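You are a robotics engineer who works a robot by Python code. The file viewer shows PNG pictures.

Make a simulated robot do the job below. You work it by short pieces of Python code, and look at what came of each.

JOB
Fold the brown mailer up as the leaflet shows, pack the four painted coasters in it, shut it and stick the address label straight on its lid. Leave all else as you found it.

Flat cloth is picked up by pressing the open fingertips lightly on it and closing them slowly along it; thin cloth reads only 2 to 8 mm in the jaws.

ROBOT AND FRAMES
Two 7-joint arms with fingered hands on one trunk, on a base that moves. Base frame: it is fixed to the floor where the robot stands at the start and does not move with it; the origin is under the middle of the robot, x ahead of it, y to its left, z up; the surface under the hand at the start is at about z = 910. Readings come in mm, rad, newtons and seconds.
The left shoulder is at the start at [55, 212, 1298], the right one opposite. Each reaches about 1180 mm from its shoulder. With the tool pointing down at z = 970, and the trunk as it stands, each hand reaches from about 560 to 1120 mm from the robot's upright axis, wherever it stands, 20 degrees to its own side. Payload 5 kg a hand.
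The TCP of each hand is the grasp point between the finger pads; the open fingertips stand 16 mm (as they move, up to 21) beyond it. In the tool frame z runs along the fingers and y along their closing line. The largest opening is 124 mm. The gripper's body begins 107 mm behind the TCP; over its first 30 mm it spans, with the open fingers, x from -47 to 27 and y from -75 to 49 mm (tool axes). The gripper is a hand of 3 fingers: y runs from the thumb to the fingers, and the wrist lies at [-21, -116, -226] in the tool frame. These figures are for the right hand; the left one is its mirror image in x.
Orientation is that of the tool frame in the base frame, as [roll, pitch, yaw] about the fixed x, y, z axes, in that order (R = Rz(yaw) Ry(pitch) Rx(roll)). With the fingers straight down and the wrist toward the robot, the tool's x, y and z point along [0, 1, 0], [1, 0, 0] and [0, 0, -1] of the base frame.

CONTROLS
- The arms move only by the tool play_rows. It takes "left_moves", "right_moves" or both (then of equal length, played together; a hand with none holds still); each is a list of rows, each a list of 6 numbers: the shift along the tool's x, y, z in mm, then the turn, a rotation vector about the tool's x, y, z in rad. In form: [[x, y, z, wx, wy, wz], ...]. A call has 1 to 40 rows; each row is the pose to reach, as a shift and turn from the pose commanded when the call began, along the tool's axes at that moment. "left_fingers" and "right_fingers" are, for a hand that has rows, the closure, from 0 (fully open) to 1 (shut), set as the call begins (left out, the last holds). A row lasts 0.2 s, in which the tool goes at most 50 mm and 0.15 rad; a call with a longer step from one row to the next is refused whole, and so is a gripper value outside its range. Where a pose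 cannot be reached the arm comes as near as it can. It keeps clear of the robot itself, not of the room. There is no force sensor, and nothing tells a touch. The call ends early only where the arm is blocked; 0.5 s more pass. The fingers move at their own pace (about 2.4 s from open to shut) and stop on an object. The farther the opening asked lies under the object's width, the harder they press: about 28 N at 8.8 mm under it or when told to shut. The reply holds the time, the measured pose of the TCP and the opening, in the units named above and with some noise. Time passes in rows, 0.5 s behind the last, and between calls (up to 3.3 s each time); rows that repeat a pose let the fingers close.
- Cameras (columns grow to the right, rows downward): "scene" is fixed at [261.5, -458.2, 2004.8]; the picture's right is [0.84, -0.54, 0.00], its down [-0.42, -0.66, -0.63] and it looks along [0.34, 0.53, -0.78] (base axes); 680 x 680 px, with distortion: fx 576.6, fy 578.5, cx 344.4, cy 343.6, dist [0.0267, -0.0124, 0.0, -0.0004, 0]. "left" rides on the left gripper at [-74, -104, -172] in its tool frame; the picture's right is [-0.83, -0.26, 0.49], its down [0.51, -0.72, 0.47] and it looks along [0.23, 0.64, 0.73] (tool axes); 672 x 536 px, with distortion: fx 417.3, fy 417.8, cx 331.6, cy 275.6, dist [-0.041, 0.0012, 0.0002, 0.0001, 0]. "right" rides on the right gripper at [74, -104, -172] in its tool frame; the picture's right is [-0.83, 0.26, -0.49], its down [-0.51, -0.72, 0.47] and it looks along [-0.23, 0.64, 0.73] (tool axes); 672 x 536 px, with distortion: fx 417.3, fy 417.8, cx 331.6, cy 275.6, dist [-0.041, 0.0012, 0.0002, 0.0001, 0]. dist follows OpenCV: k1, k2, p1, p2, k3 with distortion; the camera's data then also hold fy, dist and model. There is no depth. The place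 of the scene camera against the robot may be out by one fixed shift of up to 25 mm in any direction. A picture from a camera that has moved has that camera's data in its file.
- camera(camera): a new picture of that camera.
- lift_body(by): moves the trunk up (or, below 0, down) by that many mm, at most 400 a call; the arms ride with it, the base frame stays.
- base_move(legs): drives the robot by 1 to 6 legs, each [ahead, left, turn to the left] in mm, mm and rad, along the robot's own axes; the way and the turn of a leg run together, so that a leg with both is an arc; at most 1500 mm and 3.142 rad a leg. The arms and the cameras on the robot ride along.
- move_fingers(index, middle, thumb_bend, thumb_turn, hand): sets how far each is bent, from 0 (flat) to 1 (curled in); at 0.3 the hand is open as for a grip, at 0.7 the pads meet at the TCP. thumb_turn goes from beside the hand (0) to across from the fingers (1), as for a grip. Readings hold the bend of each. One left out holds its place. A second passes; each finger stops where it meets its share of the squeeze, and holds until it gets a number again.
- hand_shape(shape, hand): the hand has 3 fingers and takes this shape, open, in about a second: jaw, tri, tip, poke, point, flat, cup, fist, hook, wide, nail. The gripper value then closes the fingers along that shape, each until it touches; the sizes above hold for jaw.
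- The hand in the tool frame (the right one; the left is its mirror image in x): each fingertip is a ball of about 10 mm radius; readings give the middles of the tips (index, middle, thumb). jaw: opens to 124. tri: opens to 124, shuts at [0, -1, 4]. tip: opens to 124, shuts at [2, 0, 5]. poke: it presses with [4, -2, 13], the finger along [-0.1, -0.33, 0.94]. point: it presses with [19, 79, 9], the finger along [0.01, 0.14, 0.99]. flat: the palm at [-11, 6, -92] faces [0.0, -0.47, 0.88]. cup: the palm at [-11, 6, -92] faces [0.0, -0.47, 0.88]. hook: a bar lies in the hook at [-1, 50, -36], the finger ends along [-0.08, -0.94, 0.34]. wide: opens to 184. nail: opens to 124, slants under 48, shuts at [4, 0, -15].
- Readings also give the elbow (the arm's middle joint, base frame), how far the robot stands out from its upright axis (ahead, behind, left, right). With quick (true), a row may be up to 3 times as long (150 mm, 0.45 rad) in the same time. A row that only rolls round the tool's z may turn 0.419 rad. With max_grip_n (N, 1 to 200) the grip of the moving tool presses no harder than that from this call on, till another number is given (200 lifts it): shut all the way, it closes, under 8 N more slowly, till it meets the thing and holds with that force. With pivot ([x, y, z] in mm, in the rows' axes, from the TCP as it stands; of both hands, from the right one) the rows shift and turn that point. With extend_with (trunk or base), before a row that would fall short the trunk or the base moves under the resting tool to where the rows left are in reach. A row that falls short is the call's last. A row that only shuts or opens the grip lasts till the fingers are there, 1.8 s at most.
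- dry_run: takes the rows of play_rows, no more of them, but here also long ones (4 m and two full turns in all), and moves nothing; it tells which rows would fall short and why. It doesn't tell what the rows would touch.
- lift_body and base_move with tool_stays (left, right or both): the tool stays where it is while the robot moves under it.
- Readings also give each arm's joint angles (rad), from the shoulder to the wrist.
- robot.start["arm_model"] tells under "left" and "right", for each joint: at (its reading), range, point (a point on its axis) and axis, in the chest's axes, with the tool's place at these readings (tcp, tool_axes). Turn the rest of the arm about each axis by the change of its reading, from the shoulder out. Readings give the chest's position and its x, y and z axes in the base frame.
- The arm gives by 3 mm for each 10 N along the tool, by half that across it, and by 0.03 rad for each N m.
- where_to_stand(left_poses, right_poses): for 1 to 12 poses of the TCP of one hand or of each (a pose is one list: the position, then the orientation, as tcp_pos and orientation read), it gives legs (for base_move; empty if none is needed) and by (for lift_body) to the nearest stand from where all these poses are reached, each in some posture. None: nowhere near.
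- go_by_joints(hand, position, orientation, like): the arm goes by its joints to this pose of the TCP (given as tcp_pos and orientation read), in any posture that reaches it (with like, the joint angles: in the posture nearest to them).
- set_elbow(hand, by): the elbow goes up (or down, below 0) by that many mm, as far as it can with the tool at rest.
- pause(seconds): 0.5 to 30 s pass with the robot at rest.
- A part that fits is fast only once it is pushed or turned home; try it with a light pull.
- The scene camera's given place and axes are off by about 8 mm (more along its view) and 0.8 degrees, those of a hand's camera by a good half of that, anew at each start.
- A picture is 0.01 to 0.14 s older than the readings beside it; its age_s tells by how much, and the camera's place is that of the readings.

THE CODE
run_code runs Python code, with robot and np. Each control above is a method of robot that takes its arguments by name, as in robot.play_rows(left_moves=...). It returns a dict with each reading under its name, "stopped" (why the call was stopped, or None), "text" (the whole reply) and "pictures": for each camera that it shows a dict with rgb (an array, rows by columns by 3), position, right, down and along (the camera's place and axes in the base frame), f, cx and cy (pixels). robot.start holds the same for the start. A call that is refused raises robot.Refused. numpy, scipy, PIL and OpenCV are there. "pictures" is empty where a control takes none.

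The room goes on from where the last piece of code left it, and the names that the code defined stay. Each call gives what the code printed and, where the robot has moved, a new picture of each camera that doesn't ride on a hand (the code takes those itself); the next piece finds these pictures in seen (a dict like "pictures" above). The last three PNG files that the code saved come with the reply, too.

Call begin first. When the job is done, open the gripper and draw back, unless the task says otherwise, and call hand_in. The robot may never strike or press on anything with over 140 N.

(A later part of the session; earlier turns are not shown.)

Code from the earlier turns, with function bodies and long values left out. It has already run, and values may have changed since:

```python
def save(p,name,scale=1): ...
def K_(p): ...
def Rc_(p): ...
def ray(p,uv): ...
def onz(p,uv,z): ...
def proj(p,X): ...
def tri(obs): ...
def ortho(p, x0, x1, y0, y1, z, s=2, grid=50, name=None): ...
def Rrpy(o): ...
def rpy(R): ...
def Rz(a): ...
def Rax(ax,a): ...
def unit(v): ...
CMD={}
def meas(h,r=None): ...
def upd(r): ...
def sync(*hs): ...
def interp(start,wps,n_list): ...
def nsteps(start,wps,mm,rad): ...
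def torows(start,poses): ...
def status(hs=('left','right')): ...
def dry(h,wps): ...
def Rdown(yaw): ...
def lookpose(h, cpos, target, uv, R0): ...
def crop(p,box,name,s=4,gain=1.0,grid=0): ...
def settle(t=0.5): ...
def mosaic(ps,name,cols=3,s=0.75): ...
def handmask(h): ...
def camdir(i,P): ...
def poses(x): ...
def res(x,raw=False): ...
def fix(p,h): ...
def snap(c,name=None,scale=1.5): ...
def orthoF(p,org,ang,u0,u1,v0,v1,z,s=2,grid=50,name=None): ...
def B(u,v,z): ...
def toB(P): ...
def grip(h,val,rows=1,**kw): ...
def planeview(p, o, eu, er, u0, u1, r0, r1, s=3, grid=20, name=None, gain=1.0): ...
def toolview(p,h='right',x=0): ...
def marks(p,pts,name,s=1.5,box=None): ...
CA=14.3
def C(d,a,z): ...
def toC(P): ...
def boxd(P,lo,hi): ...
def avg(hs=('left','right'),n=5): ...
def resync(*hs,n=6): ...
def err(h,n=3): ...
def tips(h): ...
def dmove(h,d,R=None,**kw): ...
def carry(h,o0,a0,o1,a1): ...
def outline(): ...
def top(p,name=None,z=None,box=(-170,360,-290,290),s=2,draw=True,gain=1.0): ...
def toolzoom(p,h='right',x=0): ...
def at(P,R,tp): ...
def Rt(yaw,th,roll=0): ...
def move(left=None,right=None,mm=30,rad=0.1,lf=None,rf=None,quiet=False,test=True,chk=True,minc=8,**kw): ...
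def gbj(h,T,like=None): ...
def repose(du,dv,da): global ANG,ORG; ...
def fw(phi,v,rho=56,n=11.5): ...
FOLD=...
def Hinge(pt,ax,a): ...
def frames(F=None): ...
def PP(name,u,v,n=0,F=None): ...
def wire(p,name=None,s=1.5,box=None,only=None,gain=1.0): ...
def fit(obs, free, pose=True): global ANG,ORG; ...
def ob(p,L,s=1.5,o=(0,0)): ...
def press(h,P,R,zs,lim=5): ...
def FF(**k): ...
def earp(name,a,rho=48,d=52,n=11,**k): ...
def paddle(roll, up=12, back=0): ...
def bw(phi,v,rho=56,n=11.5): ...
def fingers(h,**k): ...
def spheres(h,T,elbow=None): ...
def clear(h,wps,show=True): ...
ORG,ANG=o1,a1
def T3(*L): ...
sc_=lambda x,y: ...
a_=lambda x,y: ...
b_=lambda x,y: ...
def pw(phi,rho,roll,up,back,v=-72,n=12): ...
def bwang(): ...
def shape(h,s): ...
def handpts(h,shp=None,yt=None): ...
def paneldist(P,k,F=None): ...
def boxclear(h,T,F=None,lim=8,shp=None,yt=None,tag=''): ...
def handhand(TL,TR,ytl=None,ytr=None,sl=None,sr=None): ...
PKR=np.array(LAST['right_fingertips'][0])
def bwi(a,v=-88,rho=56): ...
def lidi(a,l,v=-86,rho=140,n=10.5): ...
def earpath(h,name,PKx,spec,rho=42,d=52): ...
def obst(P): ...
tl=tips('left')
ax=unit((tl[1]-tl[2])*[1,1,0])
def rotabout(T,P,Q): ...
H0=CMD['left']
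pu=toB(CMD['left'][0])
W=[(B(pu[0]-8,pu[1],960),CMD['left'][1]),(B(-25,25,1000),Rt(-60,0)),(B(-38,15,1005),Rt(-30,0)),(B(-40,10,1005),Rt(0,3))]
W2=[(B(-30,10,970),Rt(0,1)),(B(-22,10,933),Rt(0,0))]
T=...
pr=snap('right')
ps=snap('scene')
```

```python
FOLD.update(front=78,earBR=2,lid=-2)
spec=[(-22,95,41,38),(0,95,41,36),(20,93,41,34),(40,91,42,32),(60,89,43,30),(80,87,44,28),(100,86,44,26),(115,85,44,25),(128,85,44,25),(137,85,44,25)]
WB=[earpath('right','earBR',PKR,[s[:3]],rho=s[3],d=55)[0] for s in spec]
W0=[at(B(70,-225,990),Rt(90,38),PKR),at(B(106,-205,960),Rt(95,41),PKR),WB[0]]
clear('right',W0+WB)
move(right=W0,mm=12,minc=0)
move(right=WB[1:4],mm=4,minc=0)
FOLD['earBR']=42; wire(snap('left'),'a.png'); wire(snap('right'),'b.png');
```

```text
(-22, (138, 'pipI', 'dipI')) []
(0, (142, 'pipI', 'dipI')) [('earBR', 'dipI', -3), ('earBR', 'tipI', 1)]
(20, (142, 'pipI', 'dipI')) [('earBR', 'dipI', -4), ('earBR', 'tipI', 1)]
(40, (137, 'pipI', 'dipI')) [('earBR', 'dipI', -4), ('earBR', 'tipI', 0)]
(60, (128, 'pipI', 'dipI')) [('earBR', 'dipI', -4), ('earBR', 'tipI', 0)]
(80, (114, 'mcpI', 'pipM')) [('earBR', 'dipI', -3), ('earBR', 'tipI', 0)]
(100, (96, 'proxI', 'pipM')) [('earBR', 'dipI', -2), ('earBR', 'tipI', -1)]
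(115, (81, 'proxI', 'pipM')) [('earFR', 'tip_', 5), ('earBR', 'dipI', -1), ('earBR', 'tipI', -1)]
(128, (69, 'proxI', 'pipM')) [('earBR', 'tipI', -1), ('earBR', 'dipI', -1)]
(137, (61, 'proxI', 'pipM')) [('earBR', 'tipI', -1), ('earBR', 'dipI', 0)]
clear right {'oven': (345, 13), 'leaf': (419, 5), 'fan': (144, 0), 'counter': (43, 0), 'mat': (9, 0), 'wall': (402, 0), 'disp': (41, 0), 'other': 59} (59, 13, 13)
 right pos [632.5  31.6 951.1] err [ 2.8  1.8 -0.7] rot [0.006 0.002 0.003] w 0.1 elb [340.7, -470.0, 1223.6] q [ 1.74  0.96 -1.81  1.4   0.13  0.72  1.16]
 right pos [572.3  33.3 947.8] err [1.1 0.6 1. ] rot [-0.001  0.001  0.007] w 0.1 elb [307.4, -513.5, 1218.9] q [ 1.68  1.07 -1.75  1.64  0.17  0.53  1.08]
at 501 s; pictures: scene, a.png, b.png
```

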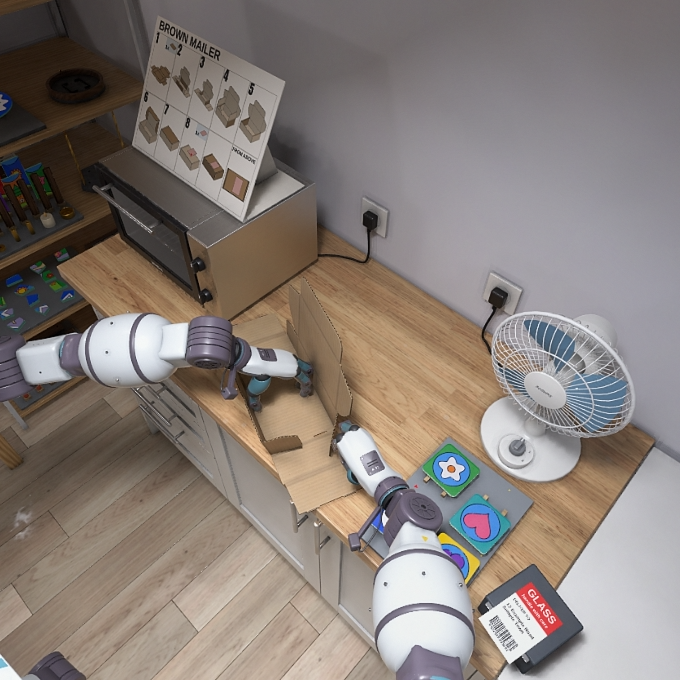

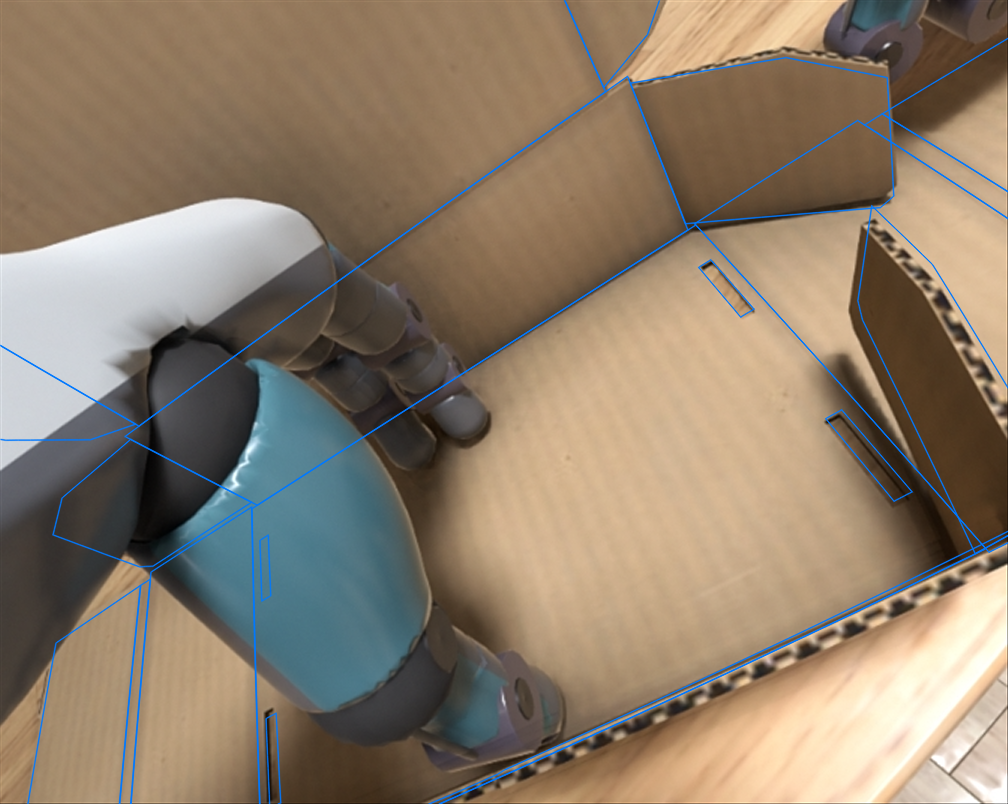

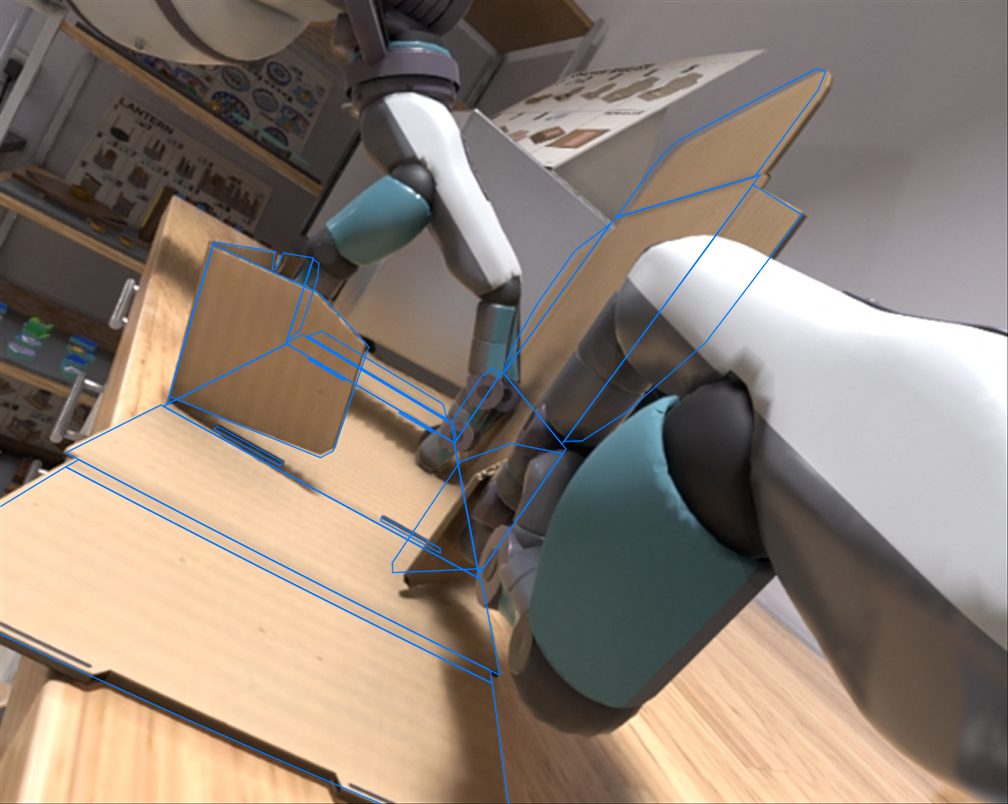

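```python
move(right=WB[4:],mm=4,minc=0)
FOLD['earBR']=135; wire(snap('left'),'a.png')
move(right=WB[-2:3:-1],mm=7,minc=0,quiet=True)
move(right=at(B(10,-200,985),Rt(80,35),PKR),mm=15,minc=0)
FOLD['earBR']=90; wire(snap('left'),'b.png'); wire(snap('right'),'c.png');
```

```text
right pos [560.9 118.  940.6] err [1.  1.8 0.6] rot [0.004 0.003 0.005] w 0.1 elb [319.9, -481.6, 1170.3] q [ 1.51  0.98 -1.57  1.7   0.3   0.28  0.92]
 right pos [528.8   0.7 986.8] err [2.1 0.7 0.1] rot [ 0.007 -0.    -0.002] w 0.1 elb [264.2, -569.7, 1268.8] q [ 1.85  1.23 -1.89  1.94  0.14  0.17  1.19]
at 511 s; pictures: scene, a.png, b.png, c.png
```

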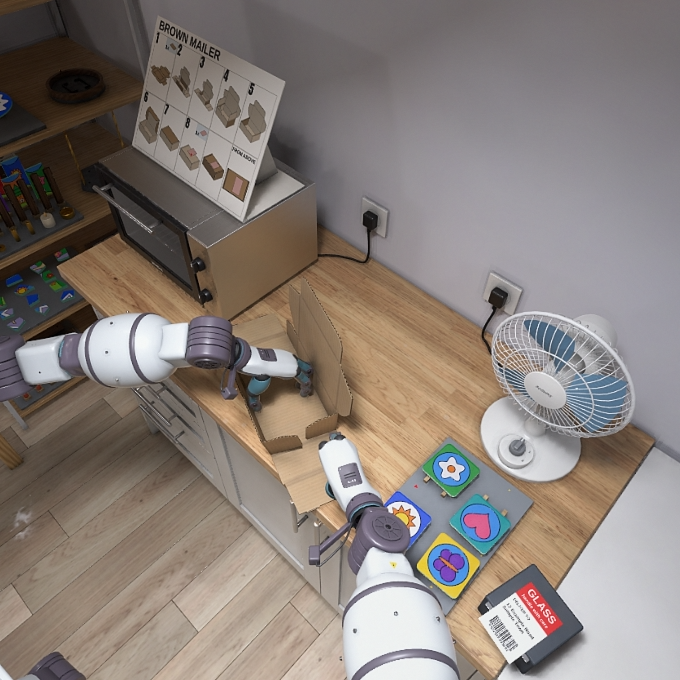

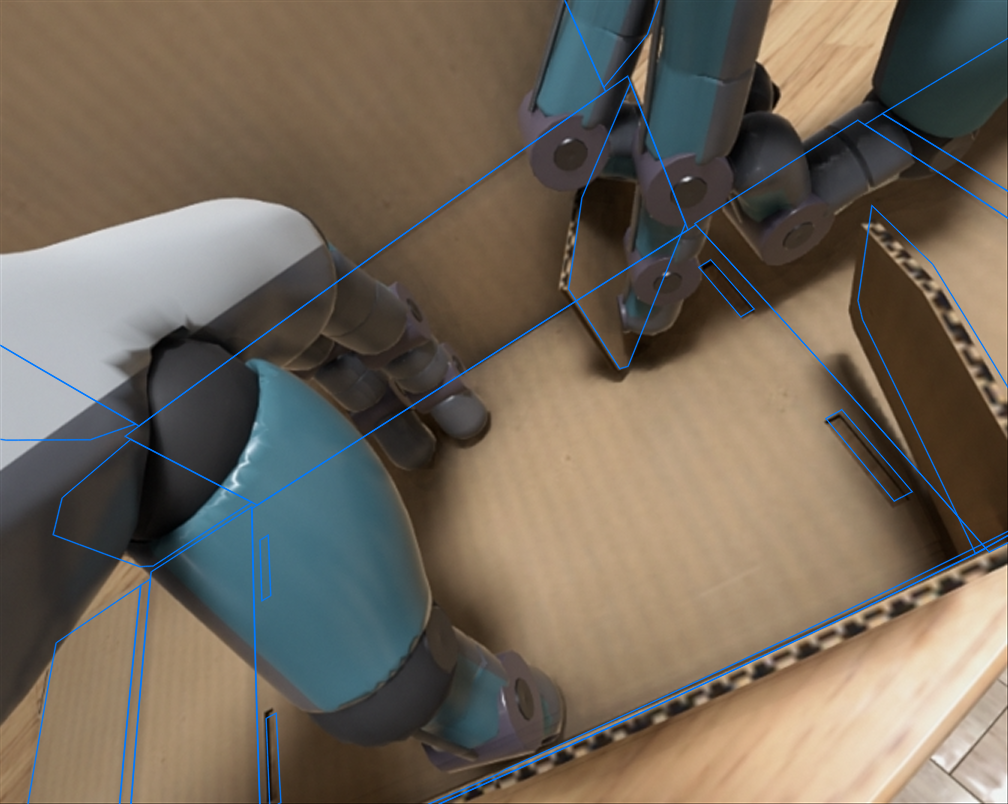

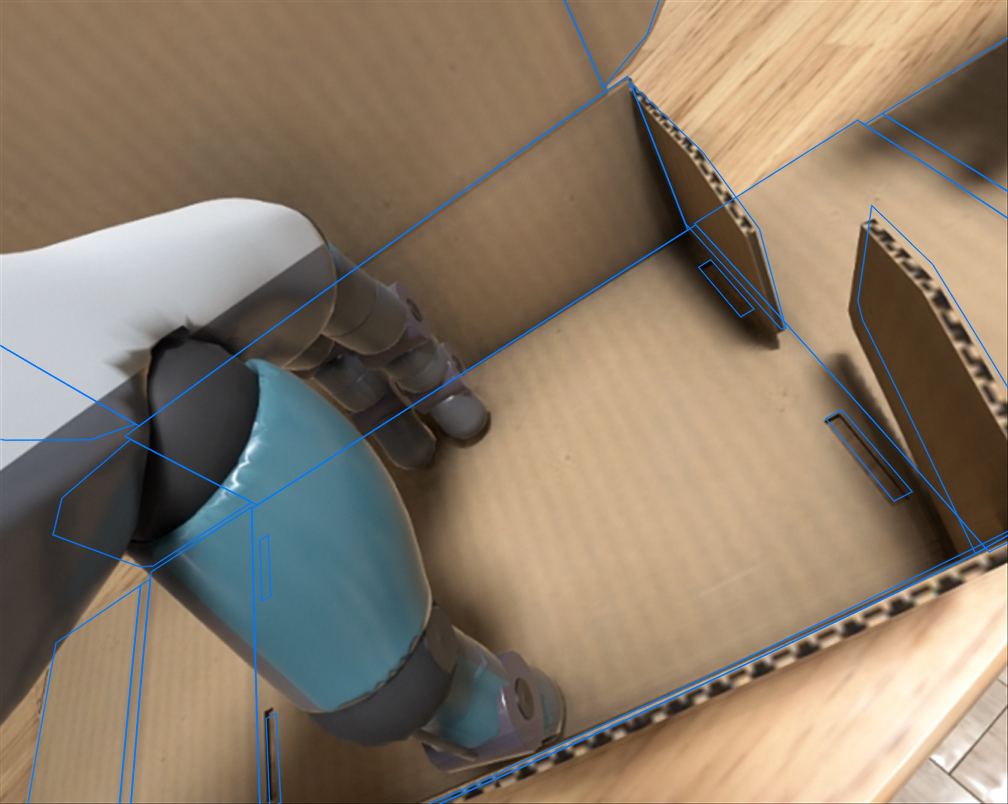

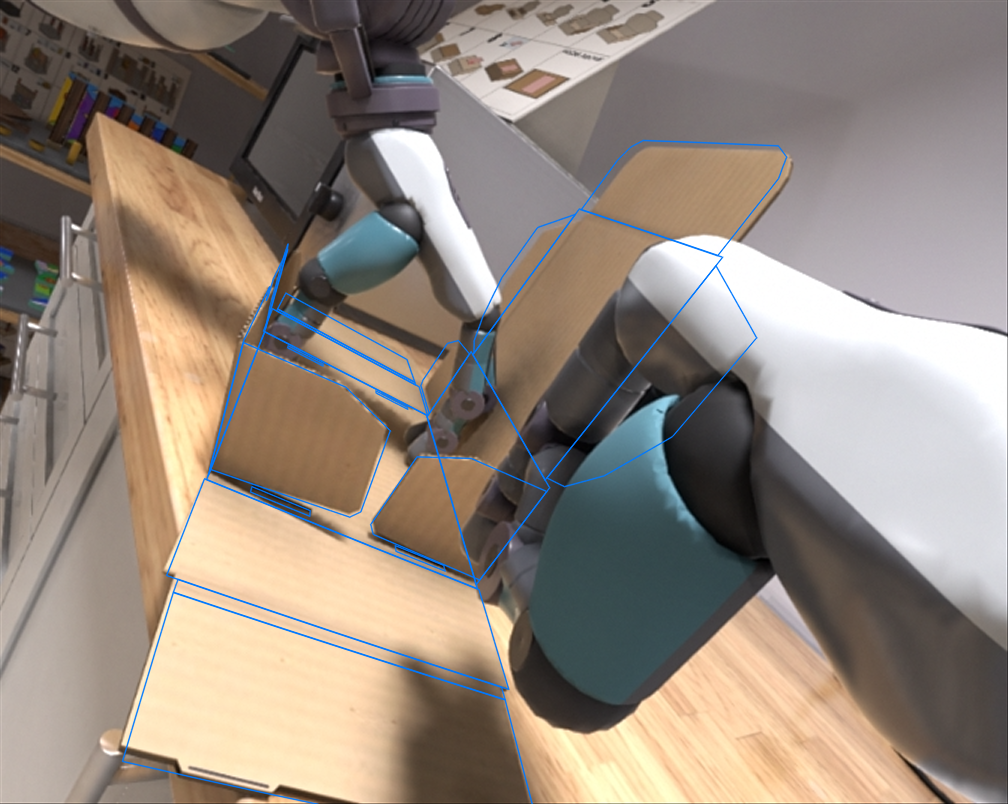

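```python
FOLD.update(earBR=91,front=76,earFR=79)
move(left=(B(-8,10,934),Rt(0,0)),mm=4,quiet=True)
move(left=(B(-15,12,940),Rt(0,0)),mm=3,lf=0.55,quiet=True); grip('left',0.68,rows=2)
W=[(B(-20,20,1010),Rt(0,0)),(B(-80,28,1010),Rt(0,-5)),(B(-80,28,975),Rt(0,-8)),(B(-73,28,950),Rt(0,-11)),(B(-62,28,938),Rt(0,-13))]
for T in W: boxclear('left',T)
move(left=W[:2],mm=15,quiet=True); move(left=W[2:],mm=5)
press('left',B(-60,28,0),Rt(0,-13),[932,928],lim=6)
print(toB(tips('left')))
FOLD['front']=90; wire(snap('left'),'b.png'); wire(snap('right'),'c.png');
```

```text
grip 0.68 [[-9.0, 29.1, 4.2], [15.0, 30.6, 5.0], [-0.2, -29.5, 2.6]] [0.58, 0.57, 0.57, 1.0] 40.2 None
 []
 []
 [('front', 'tipT', 7)]
 [('front', 'tip_', 3), ('front', 'tipT', 6)]
 [('base', 'tipM', 3), ('base', 'tipI', 3), ('front', 'tip_', -6), ('front', 'tipT', -2)]
 left pos [480.5 238.7 937.4] err [-0.7 -1.3 -0.6] rot [ 0.    -0.004 -0.004] w 40.2 elb [66.8, 506.5, 1074.8] q [ 1.36  0.53 -1.02  1.76  0.89 -1.49  0.51]
932 [-0.2 -1.1  2. ] [-0.002 -0.013 -0.004] [[-8.6, 27.2, 4.8], [15.0, 30.6, 5.0], [-0.4, -29.5, 2.5]]
928 [-1.1 -1.1  7. ] [-0.005 -0.019 -0.004] [[-8.6, 28.2, 4.4], [15.0, 30.6, 5.0], [-0.4, -29.5, 2.5]]
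[[-34.092  17.761 925.149]
 [-32.082  41.851 923.571]
 [-90.429  26.685 938.435]]
at 524 s; pictures: scene, b.png, c.png
```

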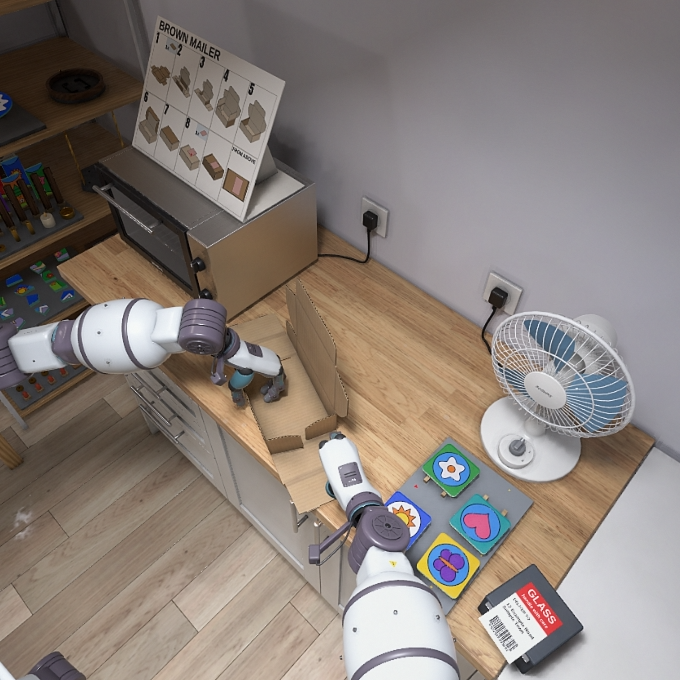

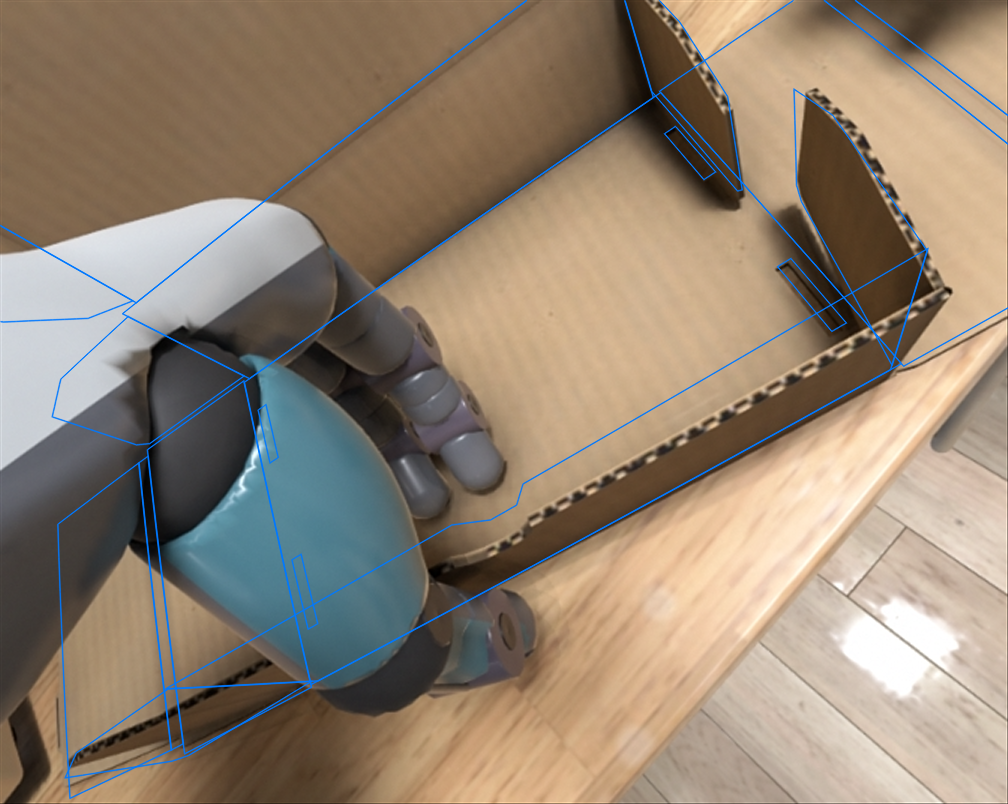

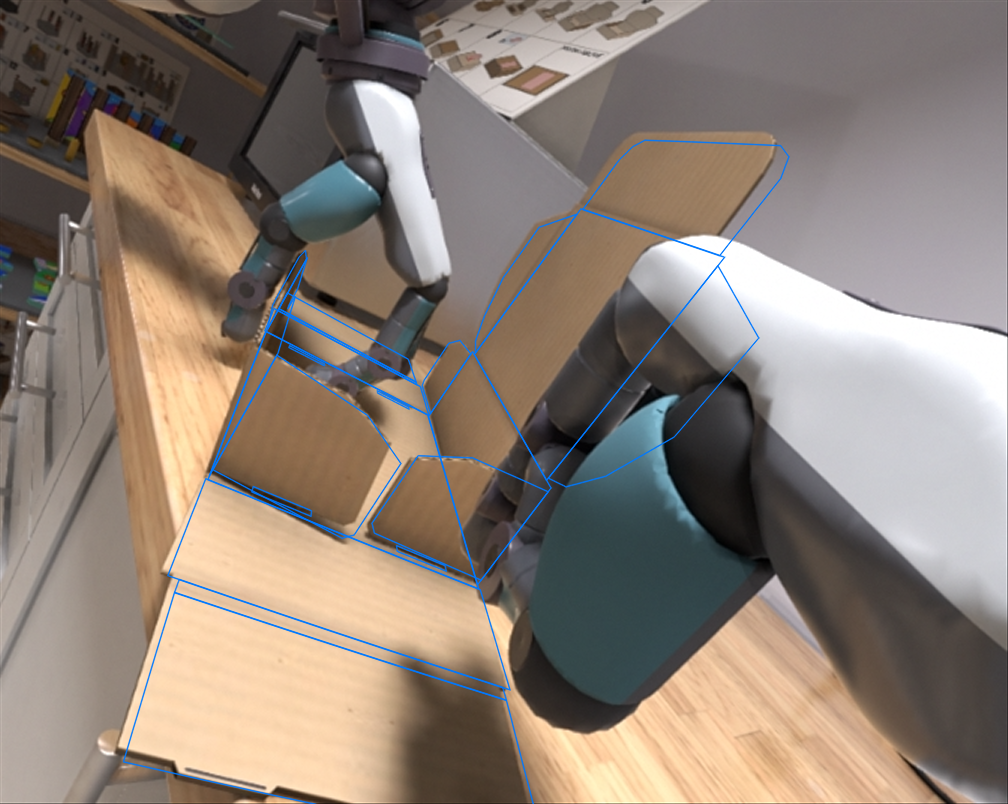

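```python
FOLD.update(front=84,back=91,lid=0)
spec=[(62,62,38,26),(80,64,38,25),(100,66,38,24),(115,68,38,24),(128,70,38,24),(135,72,38,24)]
WF=[earpath('right','earFR',PKR,[s[:3]],rho=s[3],d=54)[0] for s in spec]
clear('right',WF)
move(right=[at(B(-20,-175,965),Rt(65,38),PKR),WF[0]],mm=12,minc=0,quiet=True)
move(right=WF[1:],mm=4,minc=0)
FOLD['earFR']=137; wire(snap('left'),'a.png')
move(right=WF[-2::-1],mm=7,minc=0,quiet=True)
move(right=at(B(-20,-210,1000),Rt(70,35),PKR),mm=15,minc=0)
FOLD['earFR']=90; wire(snap('left'),'b.png'); wire(snap('right'),'c.png');
```

```text
(62, (118, 'cam', 'mcpI')) [('earFR', 'dipI', -5), ('earFR', 'tipI', 0)]
(80, (113, 'cam', 'mcpI')) [('earFR', 'dipI', -5), ('earFR', 'tipI', 0)]
(100, (104, 'cam', 'mcpI')) [('earFR', 'dipI', -5), ('earFR', 'tipI', 0)]
(115, (95, 'cam', 'mcpI')) [('earFR', 'dipI', -4), ('earFR', 'tipI', 0)]
(128, (85, 'pipI', 'dipI')) [('earFR', 'dipI', -3), ('earFR', 'tipI', 0)]
(135, (80, 'pipI', 'dipI')) [('earFR', 'dipI', -3), ('earFR', 'ttip', 0)]
clear right {'oven': (334, 13), 'leaf': (414, 5), 'fan': (307, 5), 'counter': (59, 6), 'mat': (62, 0), 'wall': (511, 13), 'disp': (157, 0), 'other': 78} (78, 13, 13)
 right pos [501.1 121.6 945.1] err [-1.1  1.1  1.7] rot [ 0.005 -0.004  0.003] w 0.1 elb [281.1, -505.7, 1125.0] q [ 1.27  1.02 -1.3   2.    0.13 -0.21  1.03]
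 right pos [ 495.4   -4.9 1001.4] err [ 0.6  1.7 -0.3] rot [ 0.004 -0.003 -0.001] w 0.1 elb [222.4, -598.3, 1228.2] q [ 1.46  1.32 -1.45  2.14  0.42 -0.13  0.89]
at 536 s; pictures: scene, a.png, b.png, c.png
```

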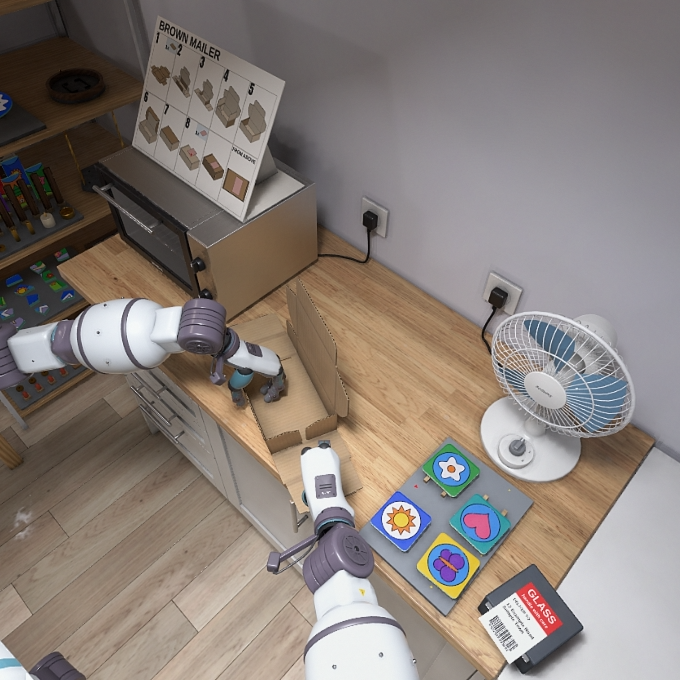

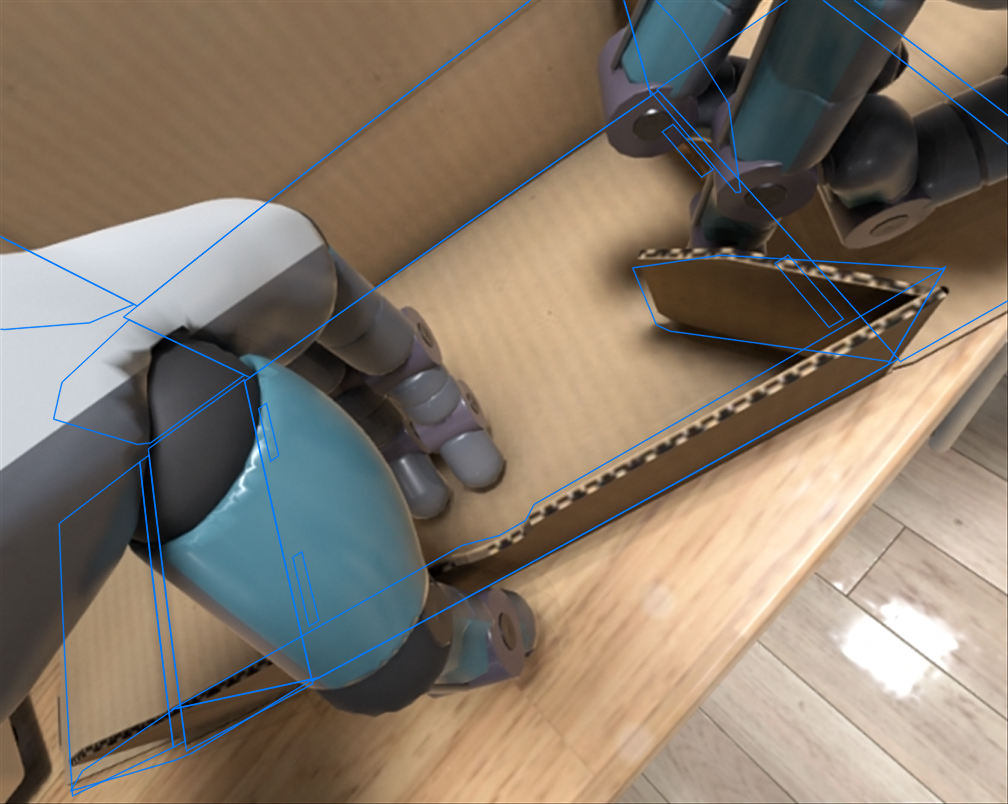

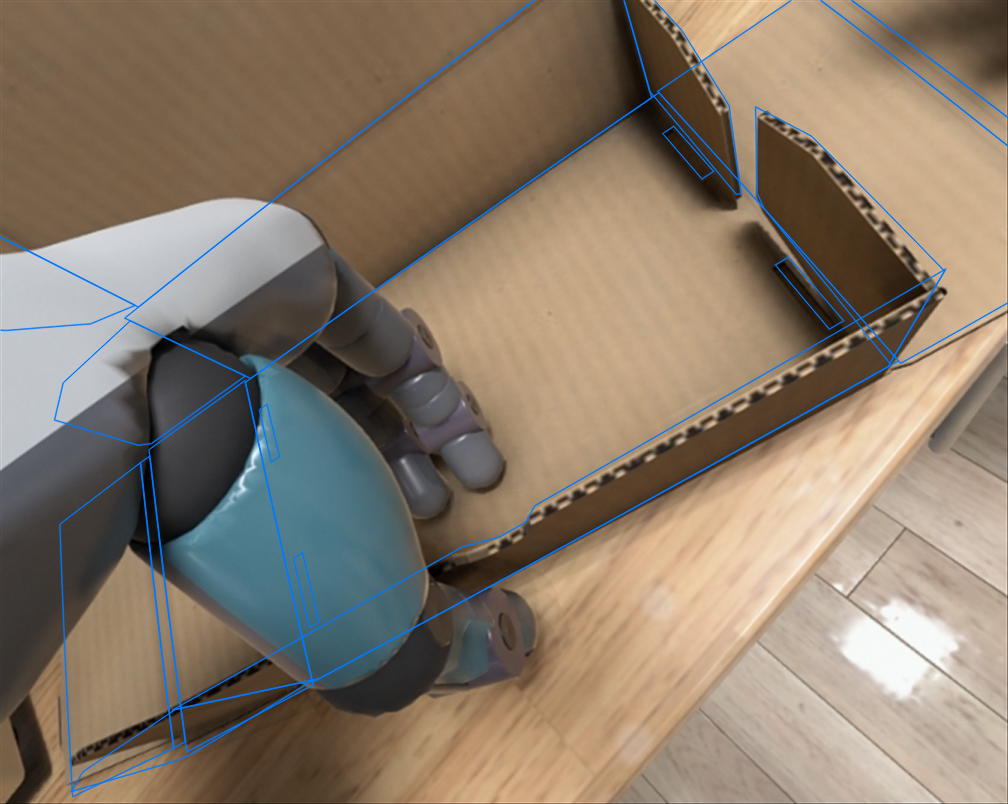

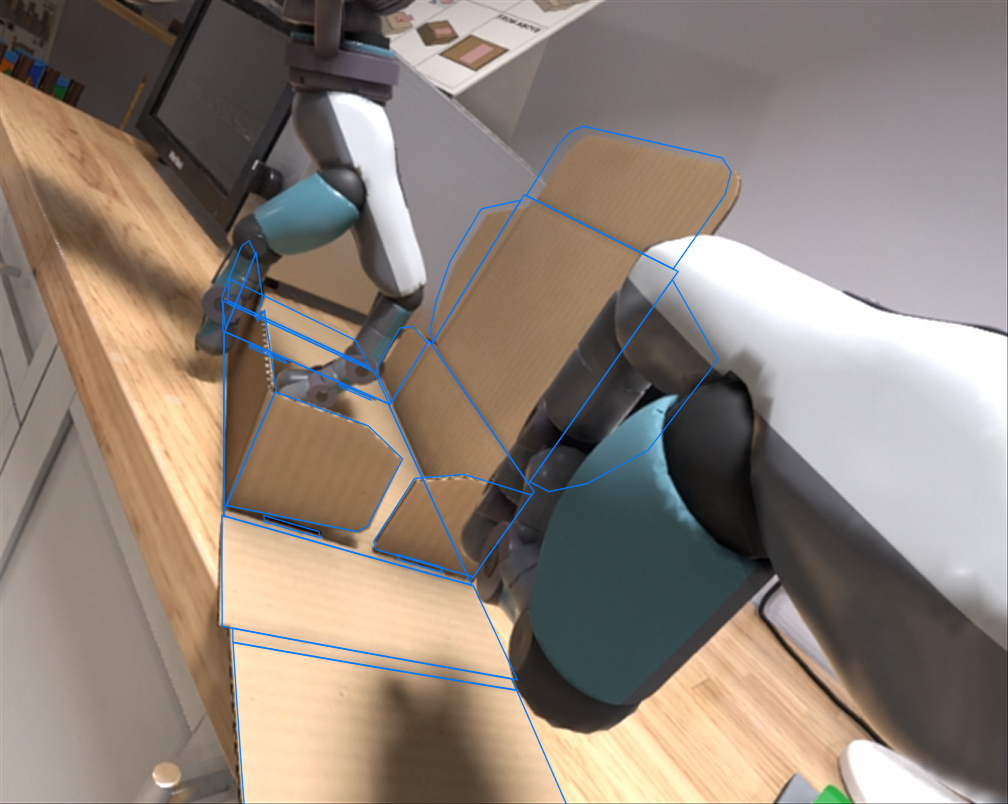

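```python
FOLD.update(front=83,back=90,lid=-1,earFR=90,earBR=91,earFL=-2)
move(right=(C(470,-290,1110),Rdown(CA+45)@Rax([1,0,0],-15)),quiet=True); shape('right','jaw')
move(left=[(B(-64,30,945),Rt(0,-10)),(B(-79,32,962),Rt(0,3))],mm=4,quiet=True)
grip('left',1.0,rows=6,max_grip_n=20)
def carrybox(h,o1,a1,lift=3,lag=2.0,via=None):
    global ORG,ANG
    dmove(h,[0,0,lift],mm=3,quiet=True)
    a2=a1+np.sign(a1-ANG)*lag; n=max(2,int(abs(a1-ANG)/8)); o0=ORG.copy(); W=[]
    if via is not None: W.append(carry(h,ORG,ANG,via,ANG)); o0=via
    W+=[carry(h,ORG,ANG,o0+(o1-o0)*t,ANG+(a2-ANG)*t) for t in np.linspace(0,1,n+1)[1:]]
    move(**{h:W},mm=6,rad=0.03)
    dmove(h,[0,0,-lift],mm=3,quiet=True); ORG,ANG=o1,a1
carrybox('left',C(564,45,0),CA+30,via=C(572,46,0))
pl=snap('left'); ps=snap('scene'); wire(pl,'a.png'); wire(ps,'c.png',s=3.5,box=(160,240,460,540)); wire(snap('right'),'b.png');
```

```text
jaw [[8.3, 67.4, 4.7], [-15.1, 62.8, 4.8], [0.8, -68.2, 3.6]] [0.32, 0.35, 0.32, 0.97] 115.1 None
grip 1.0 [[-8.8, 6.4, 4.1], [14.7, 6.1, 5.1], [-0.4, -12.4, 2.9]] [0.71, 0.71, 0.68, 1.0] 0.9 None
 left pos [456.2 146.2 963.8] err [-1.5 -1.7 -1.2] rot [-0.002 -0.005 -0.002] w 0.0 elb [129.1, 434.3, 1062.8] q [ 1.4   0.33 -1.22  1.94  0.38 -2.01  1.62]
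at 554 s; pictures: scene, a.png, c.png, b.png
```

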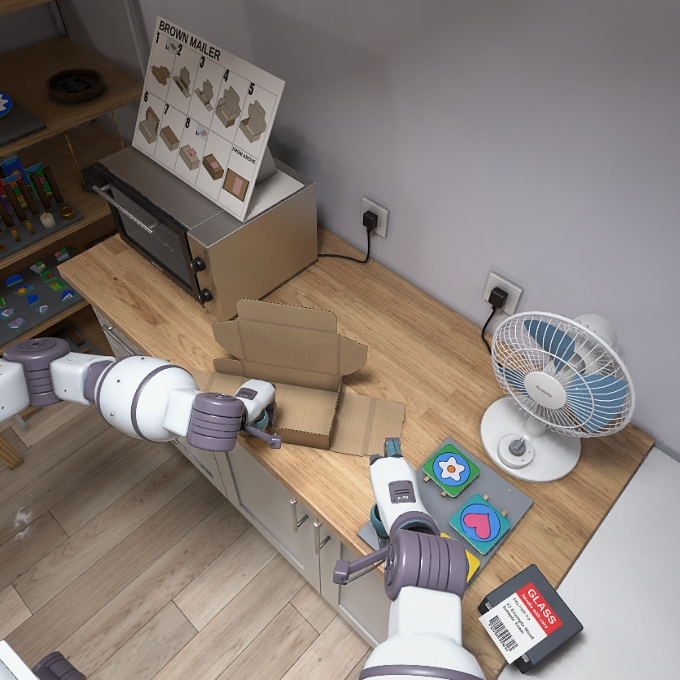

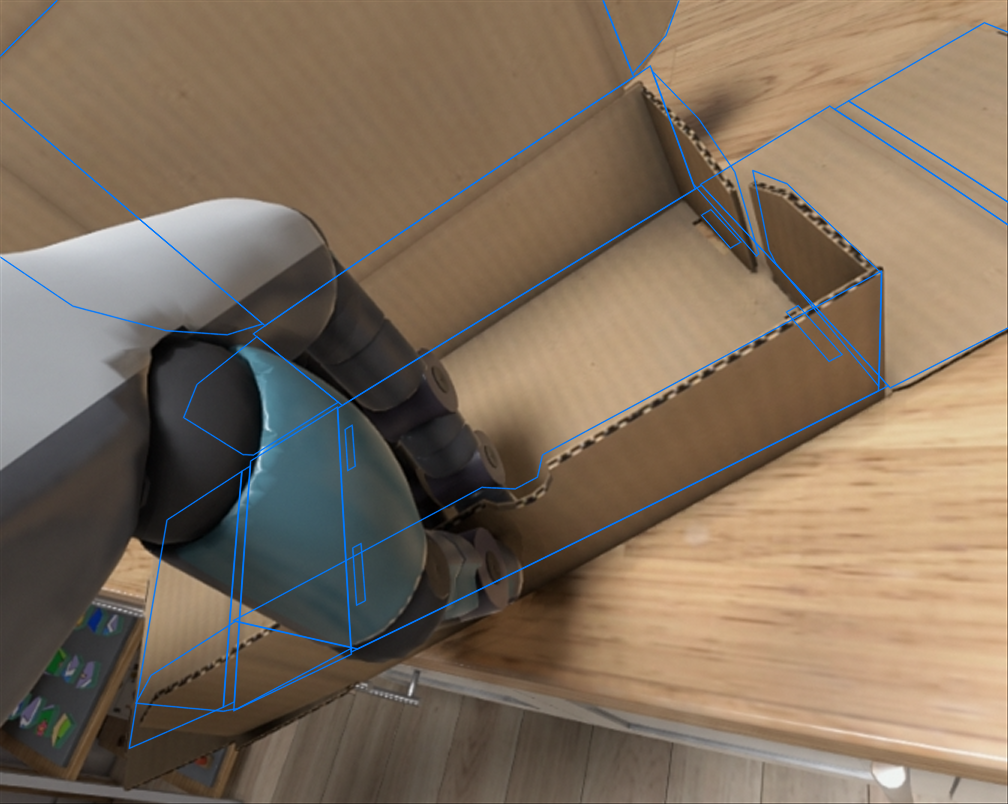

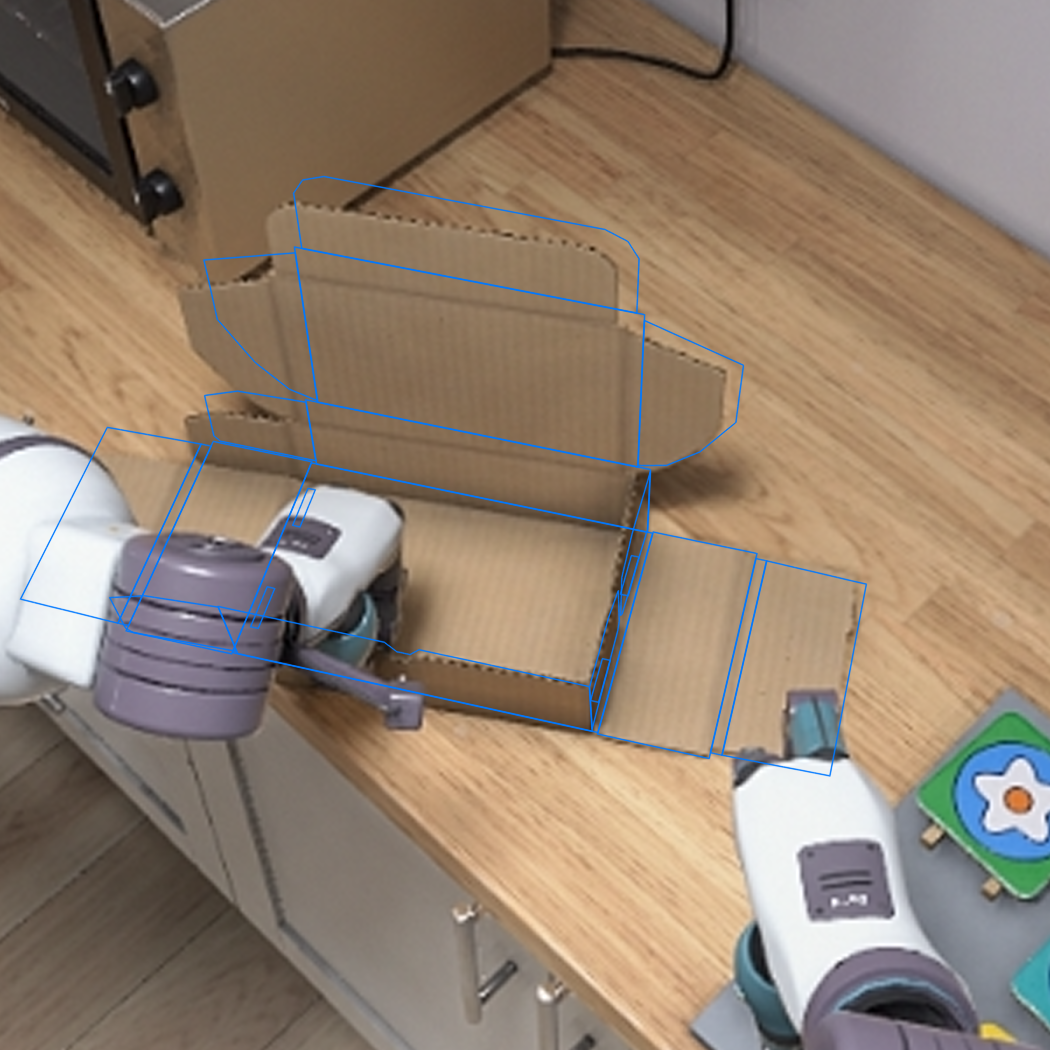

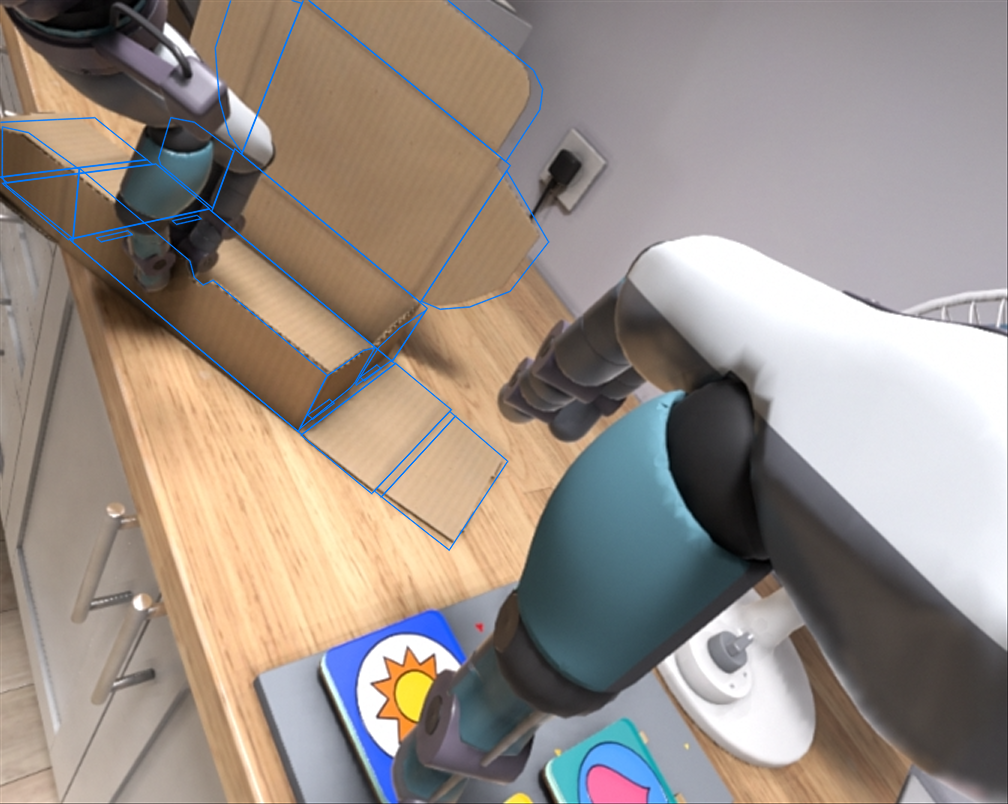

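```python
ANG+=3
grip('left',0.6,rows=4)
move(left=(CMD['left'][0]+[0,0,70],Rt(-12,8)),mm=12,quiet=True)
move(left=[(B(-90,130,1050),Rt(-35,15)),(B(-20,270,1040),Rt(-70,25))],quiet=True)
shape('left','poke'); settle(1.5); resync(n=4)
pl=snap('left'); ps=snap('scene'); pr=snap('right'); wire(pl,'a.png'); wire(ps,'c.png',s=3.5,box=(140,260,440,520));
```

```text
grip 0.6 [[-9.2, 33.7, 5.4], [14.8, 34.3, 5.6], [0.1, -36.6, 3.0]] [0.54, 0.54, 0.53, 1.0] 49.1 None
poke [[-3.8, 7.4, 5.8], [12.6, -4.4, -50.7], [-14.1, -1.7, -43.4]] [0.67, 0.9, 1.0, 0.94] 0.0 None
resync left [ 2.2 -1.3 -1.9] [-0.003 -0.007 -0.005]
resync right [ 1.4  1.7 -0.4] [ 0.005 -0.003  0.006]
at 566 s; pictures: scene, a.png, c.png
```

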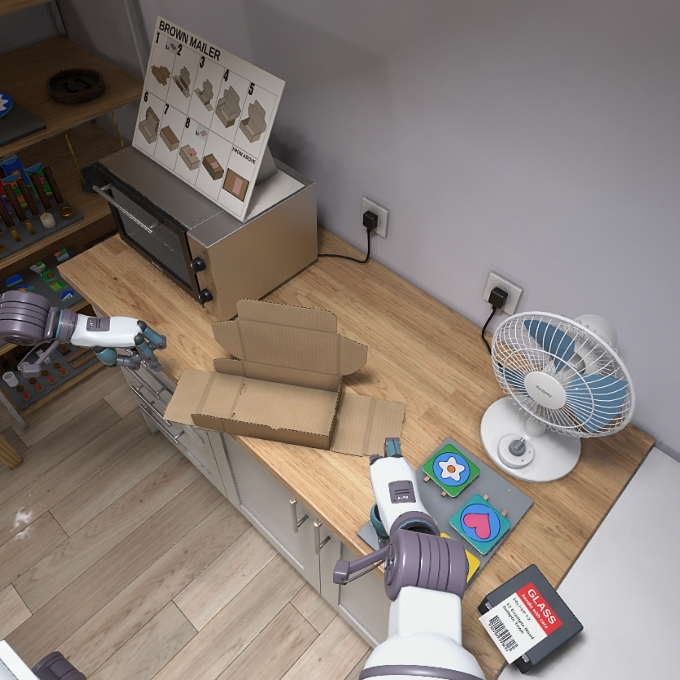

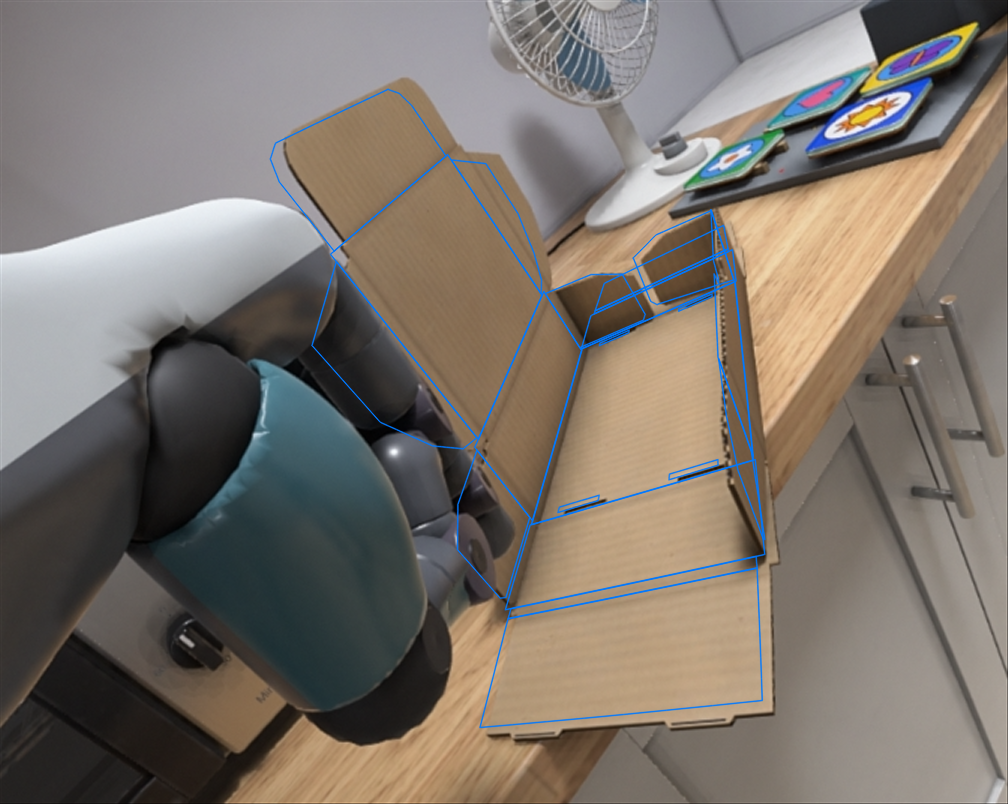

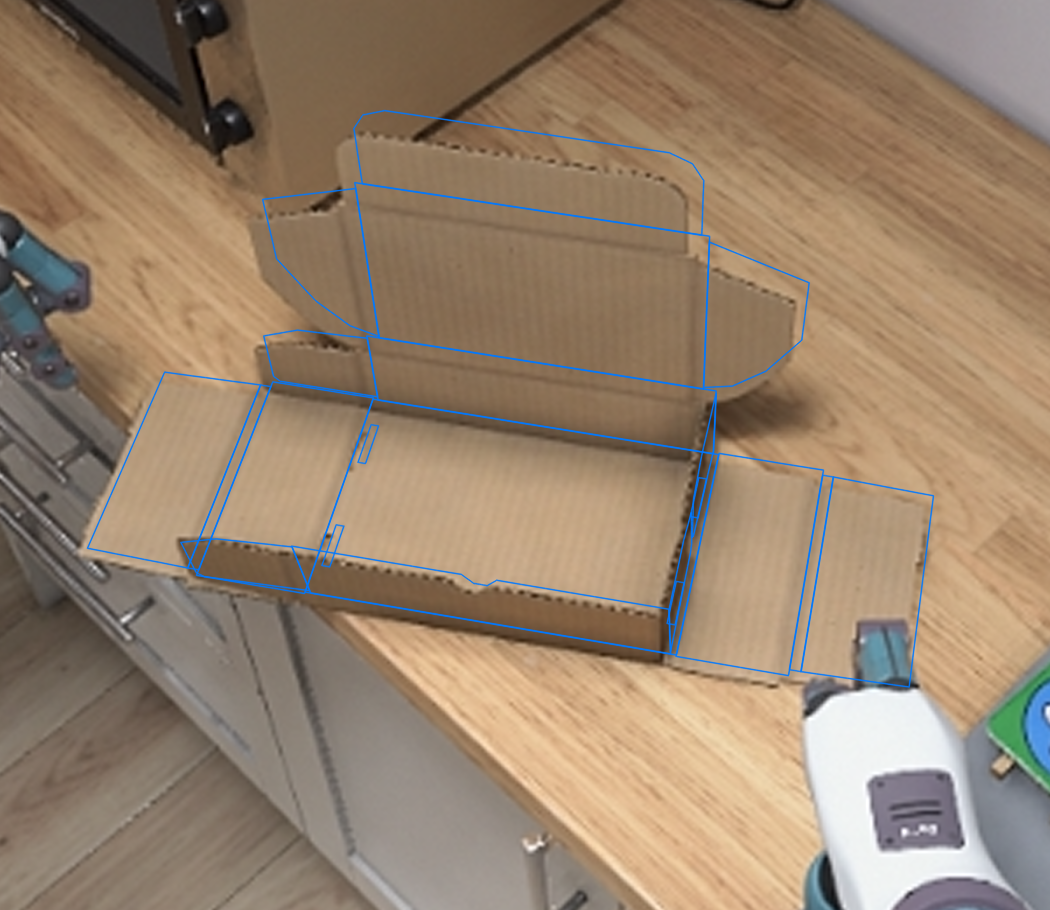

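```python
fit(ob(pl,[((565,513),'base',54,106),((606,500),'base',24,106),((677,479),'base',-24,106),((488,736),'inL',69,256),((774,712),'inL',-69,256),((345,253),'lid',285,104),((455,146),'lid',285,-104),((717,209),'front',-141,-112),((730,482),'earFL',-125,182)])
 +ob(ps,[((81,553),'inL',-69,256),((924,502),'inR',69,-256),((662,613),'front',-141,-112),((179,540),'earFL',-125,182),((257,348),'earBL',125,182),((250,217),'dustL',258,163),((796,302),'dustR',258,-163)],3.5,(140,260)),['back','lid','front','earFL','earBL'])
wire(pl,'a.png')
W=[(B(-70,-120,1060),Rt(5,8)),(B(-35,-10,1020),Rt(0,2)),(B(-25,-10,970),Rt(0,0)),(B(-18,-10,933),Rt(0,0))]
for T in W: boxclear('right',T,yt=33)
boxclear('right',(B(-3,-10,928),Rt(0,0)),FF(back=88),yt=48); clear('right',W);
```

```text
ORG [527.736 182.37    0.   ] C [556.43   46.369   0.   ] ANG 47.13 {'back': np.float64(102.8), 'lid': np.float64(-17.3), 'front': np.float64(84.3), 'earFL': np.float64(3.9), 'earBL': np.float64(-5.8)} res [-0.5 -2.  -0.7 -1.2 -0.1 -1.2 -2.3  0.3  1.1  0.2 -1.6 -1.6  2.3  2.6 -0.7 -0.4 -0.1 -1.9 -1.6 -0.   0.   0.1 -1.3  0.2 -1.7 -1.4 -1.6 -0.7 -0.8 -0.1  0.
  0. ]
 []
 []
 [('front', 'tip_', 5)]
 [('base', 'tipM', 5), ('base', 'tipI', 5), ('front', 'tmcp', 5), ('front', 'tip_', 6), ('back', 'pipM', 3), ('back', 'pipI', 3), ('lid', 'pipM', 3), ('lid', 'pipI', 3)]
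 [('base', 'tipM', 0), ('base', 'tipI', 0), ('back', 'pipM', -2), ('back', 'pipI', -2), ('lid', 'pipM', 5), ('lid', 'pipI', 5)]
clear right {'oven': (254, 13), 'leaf': (310, 5), 'fan': (225, 14), 'counter': (90, 6), 'mat': (187, 9), 'wall': (399, 14), 'disp': (188, 15), 'other': 188} (188, 1, 5)
at 566 s; pictures: a.png
```

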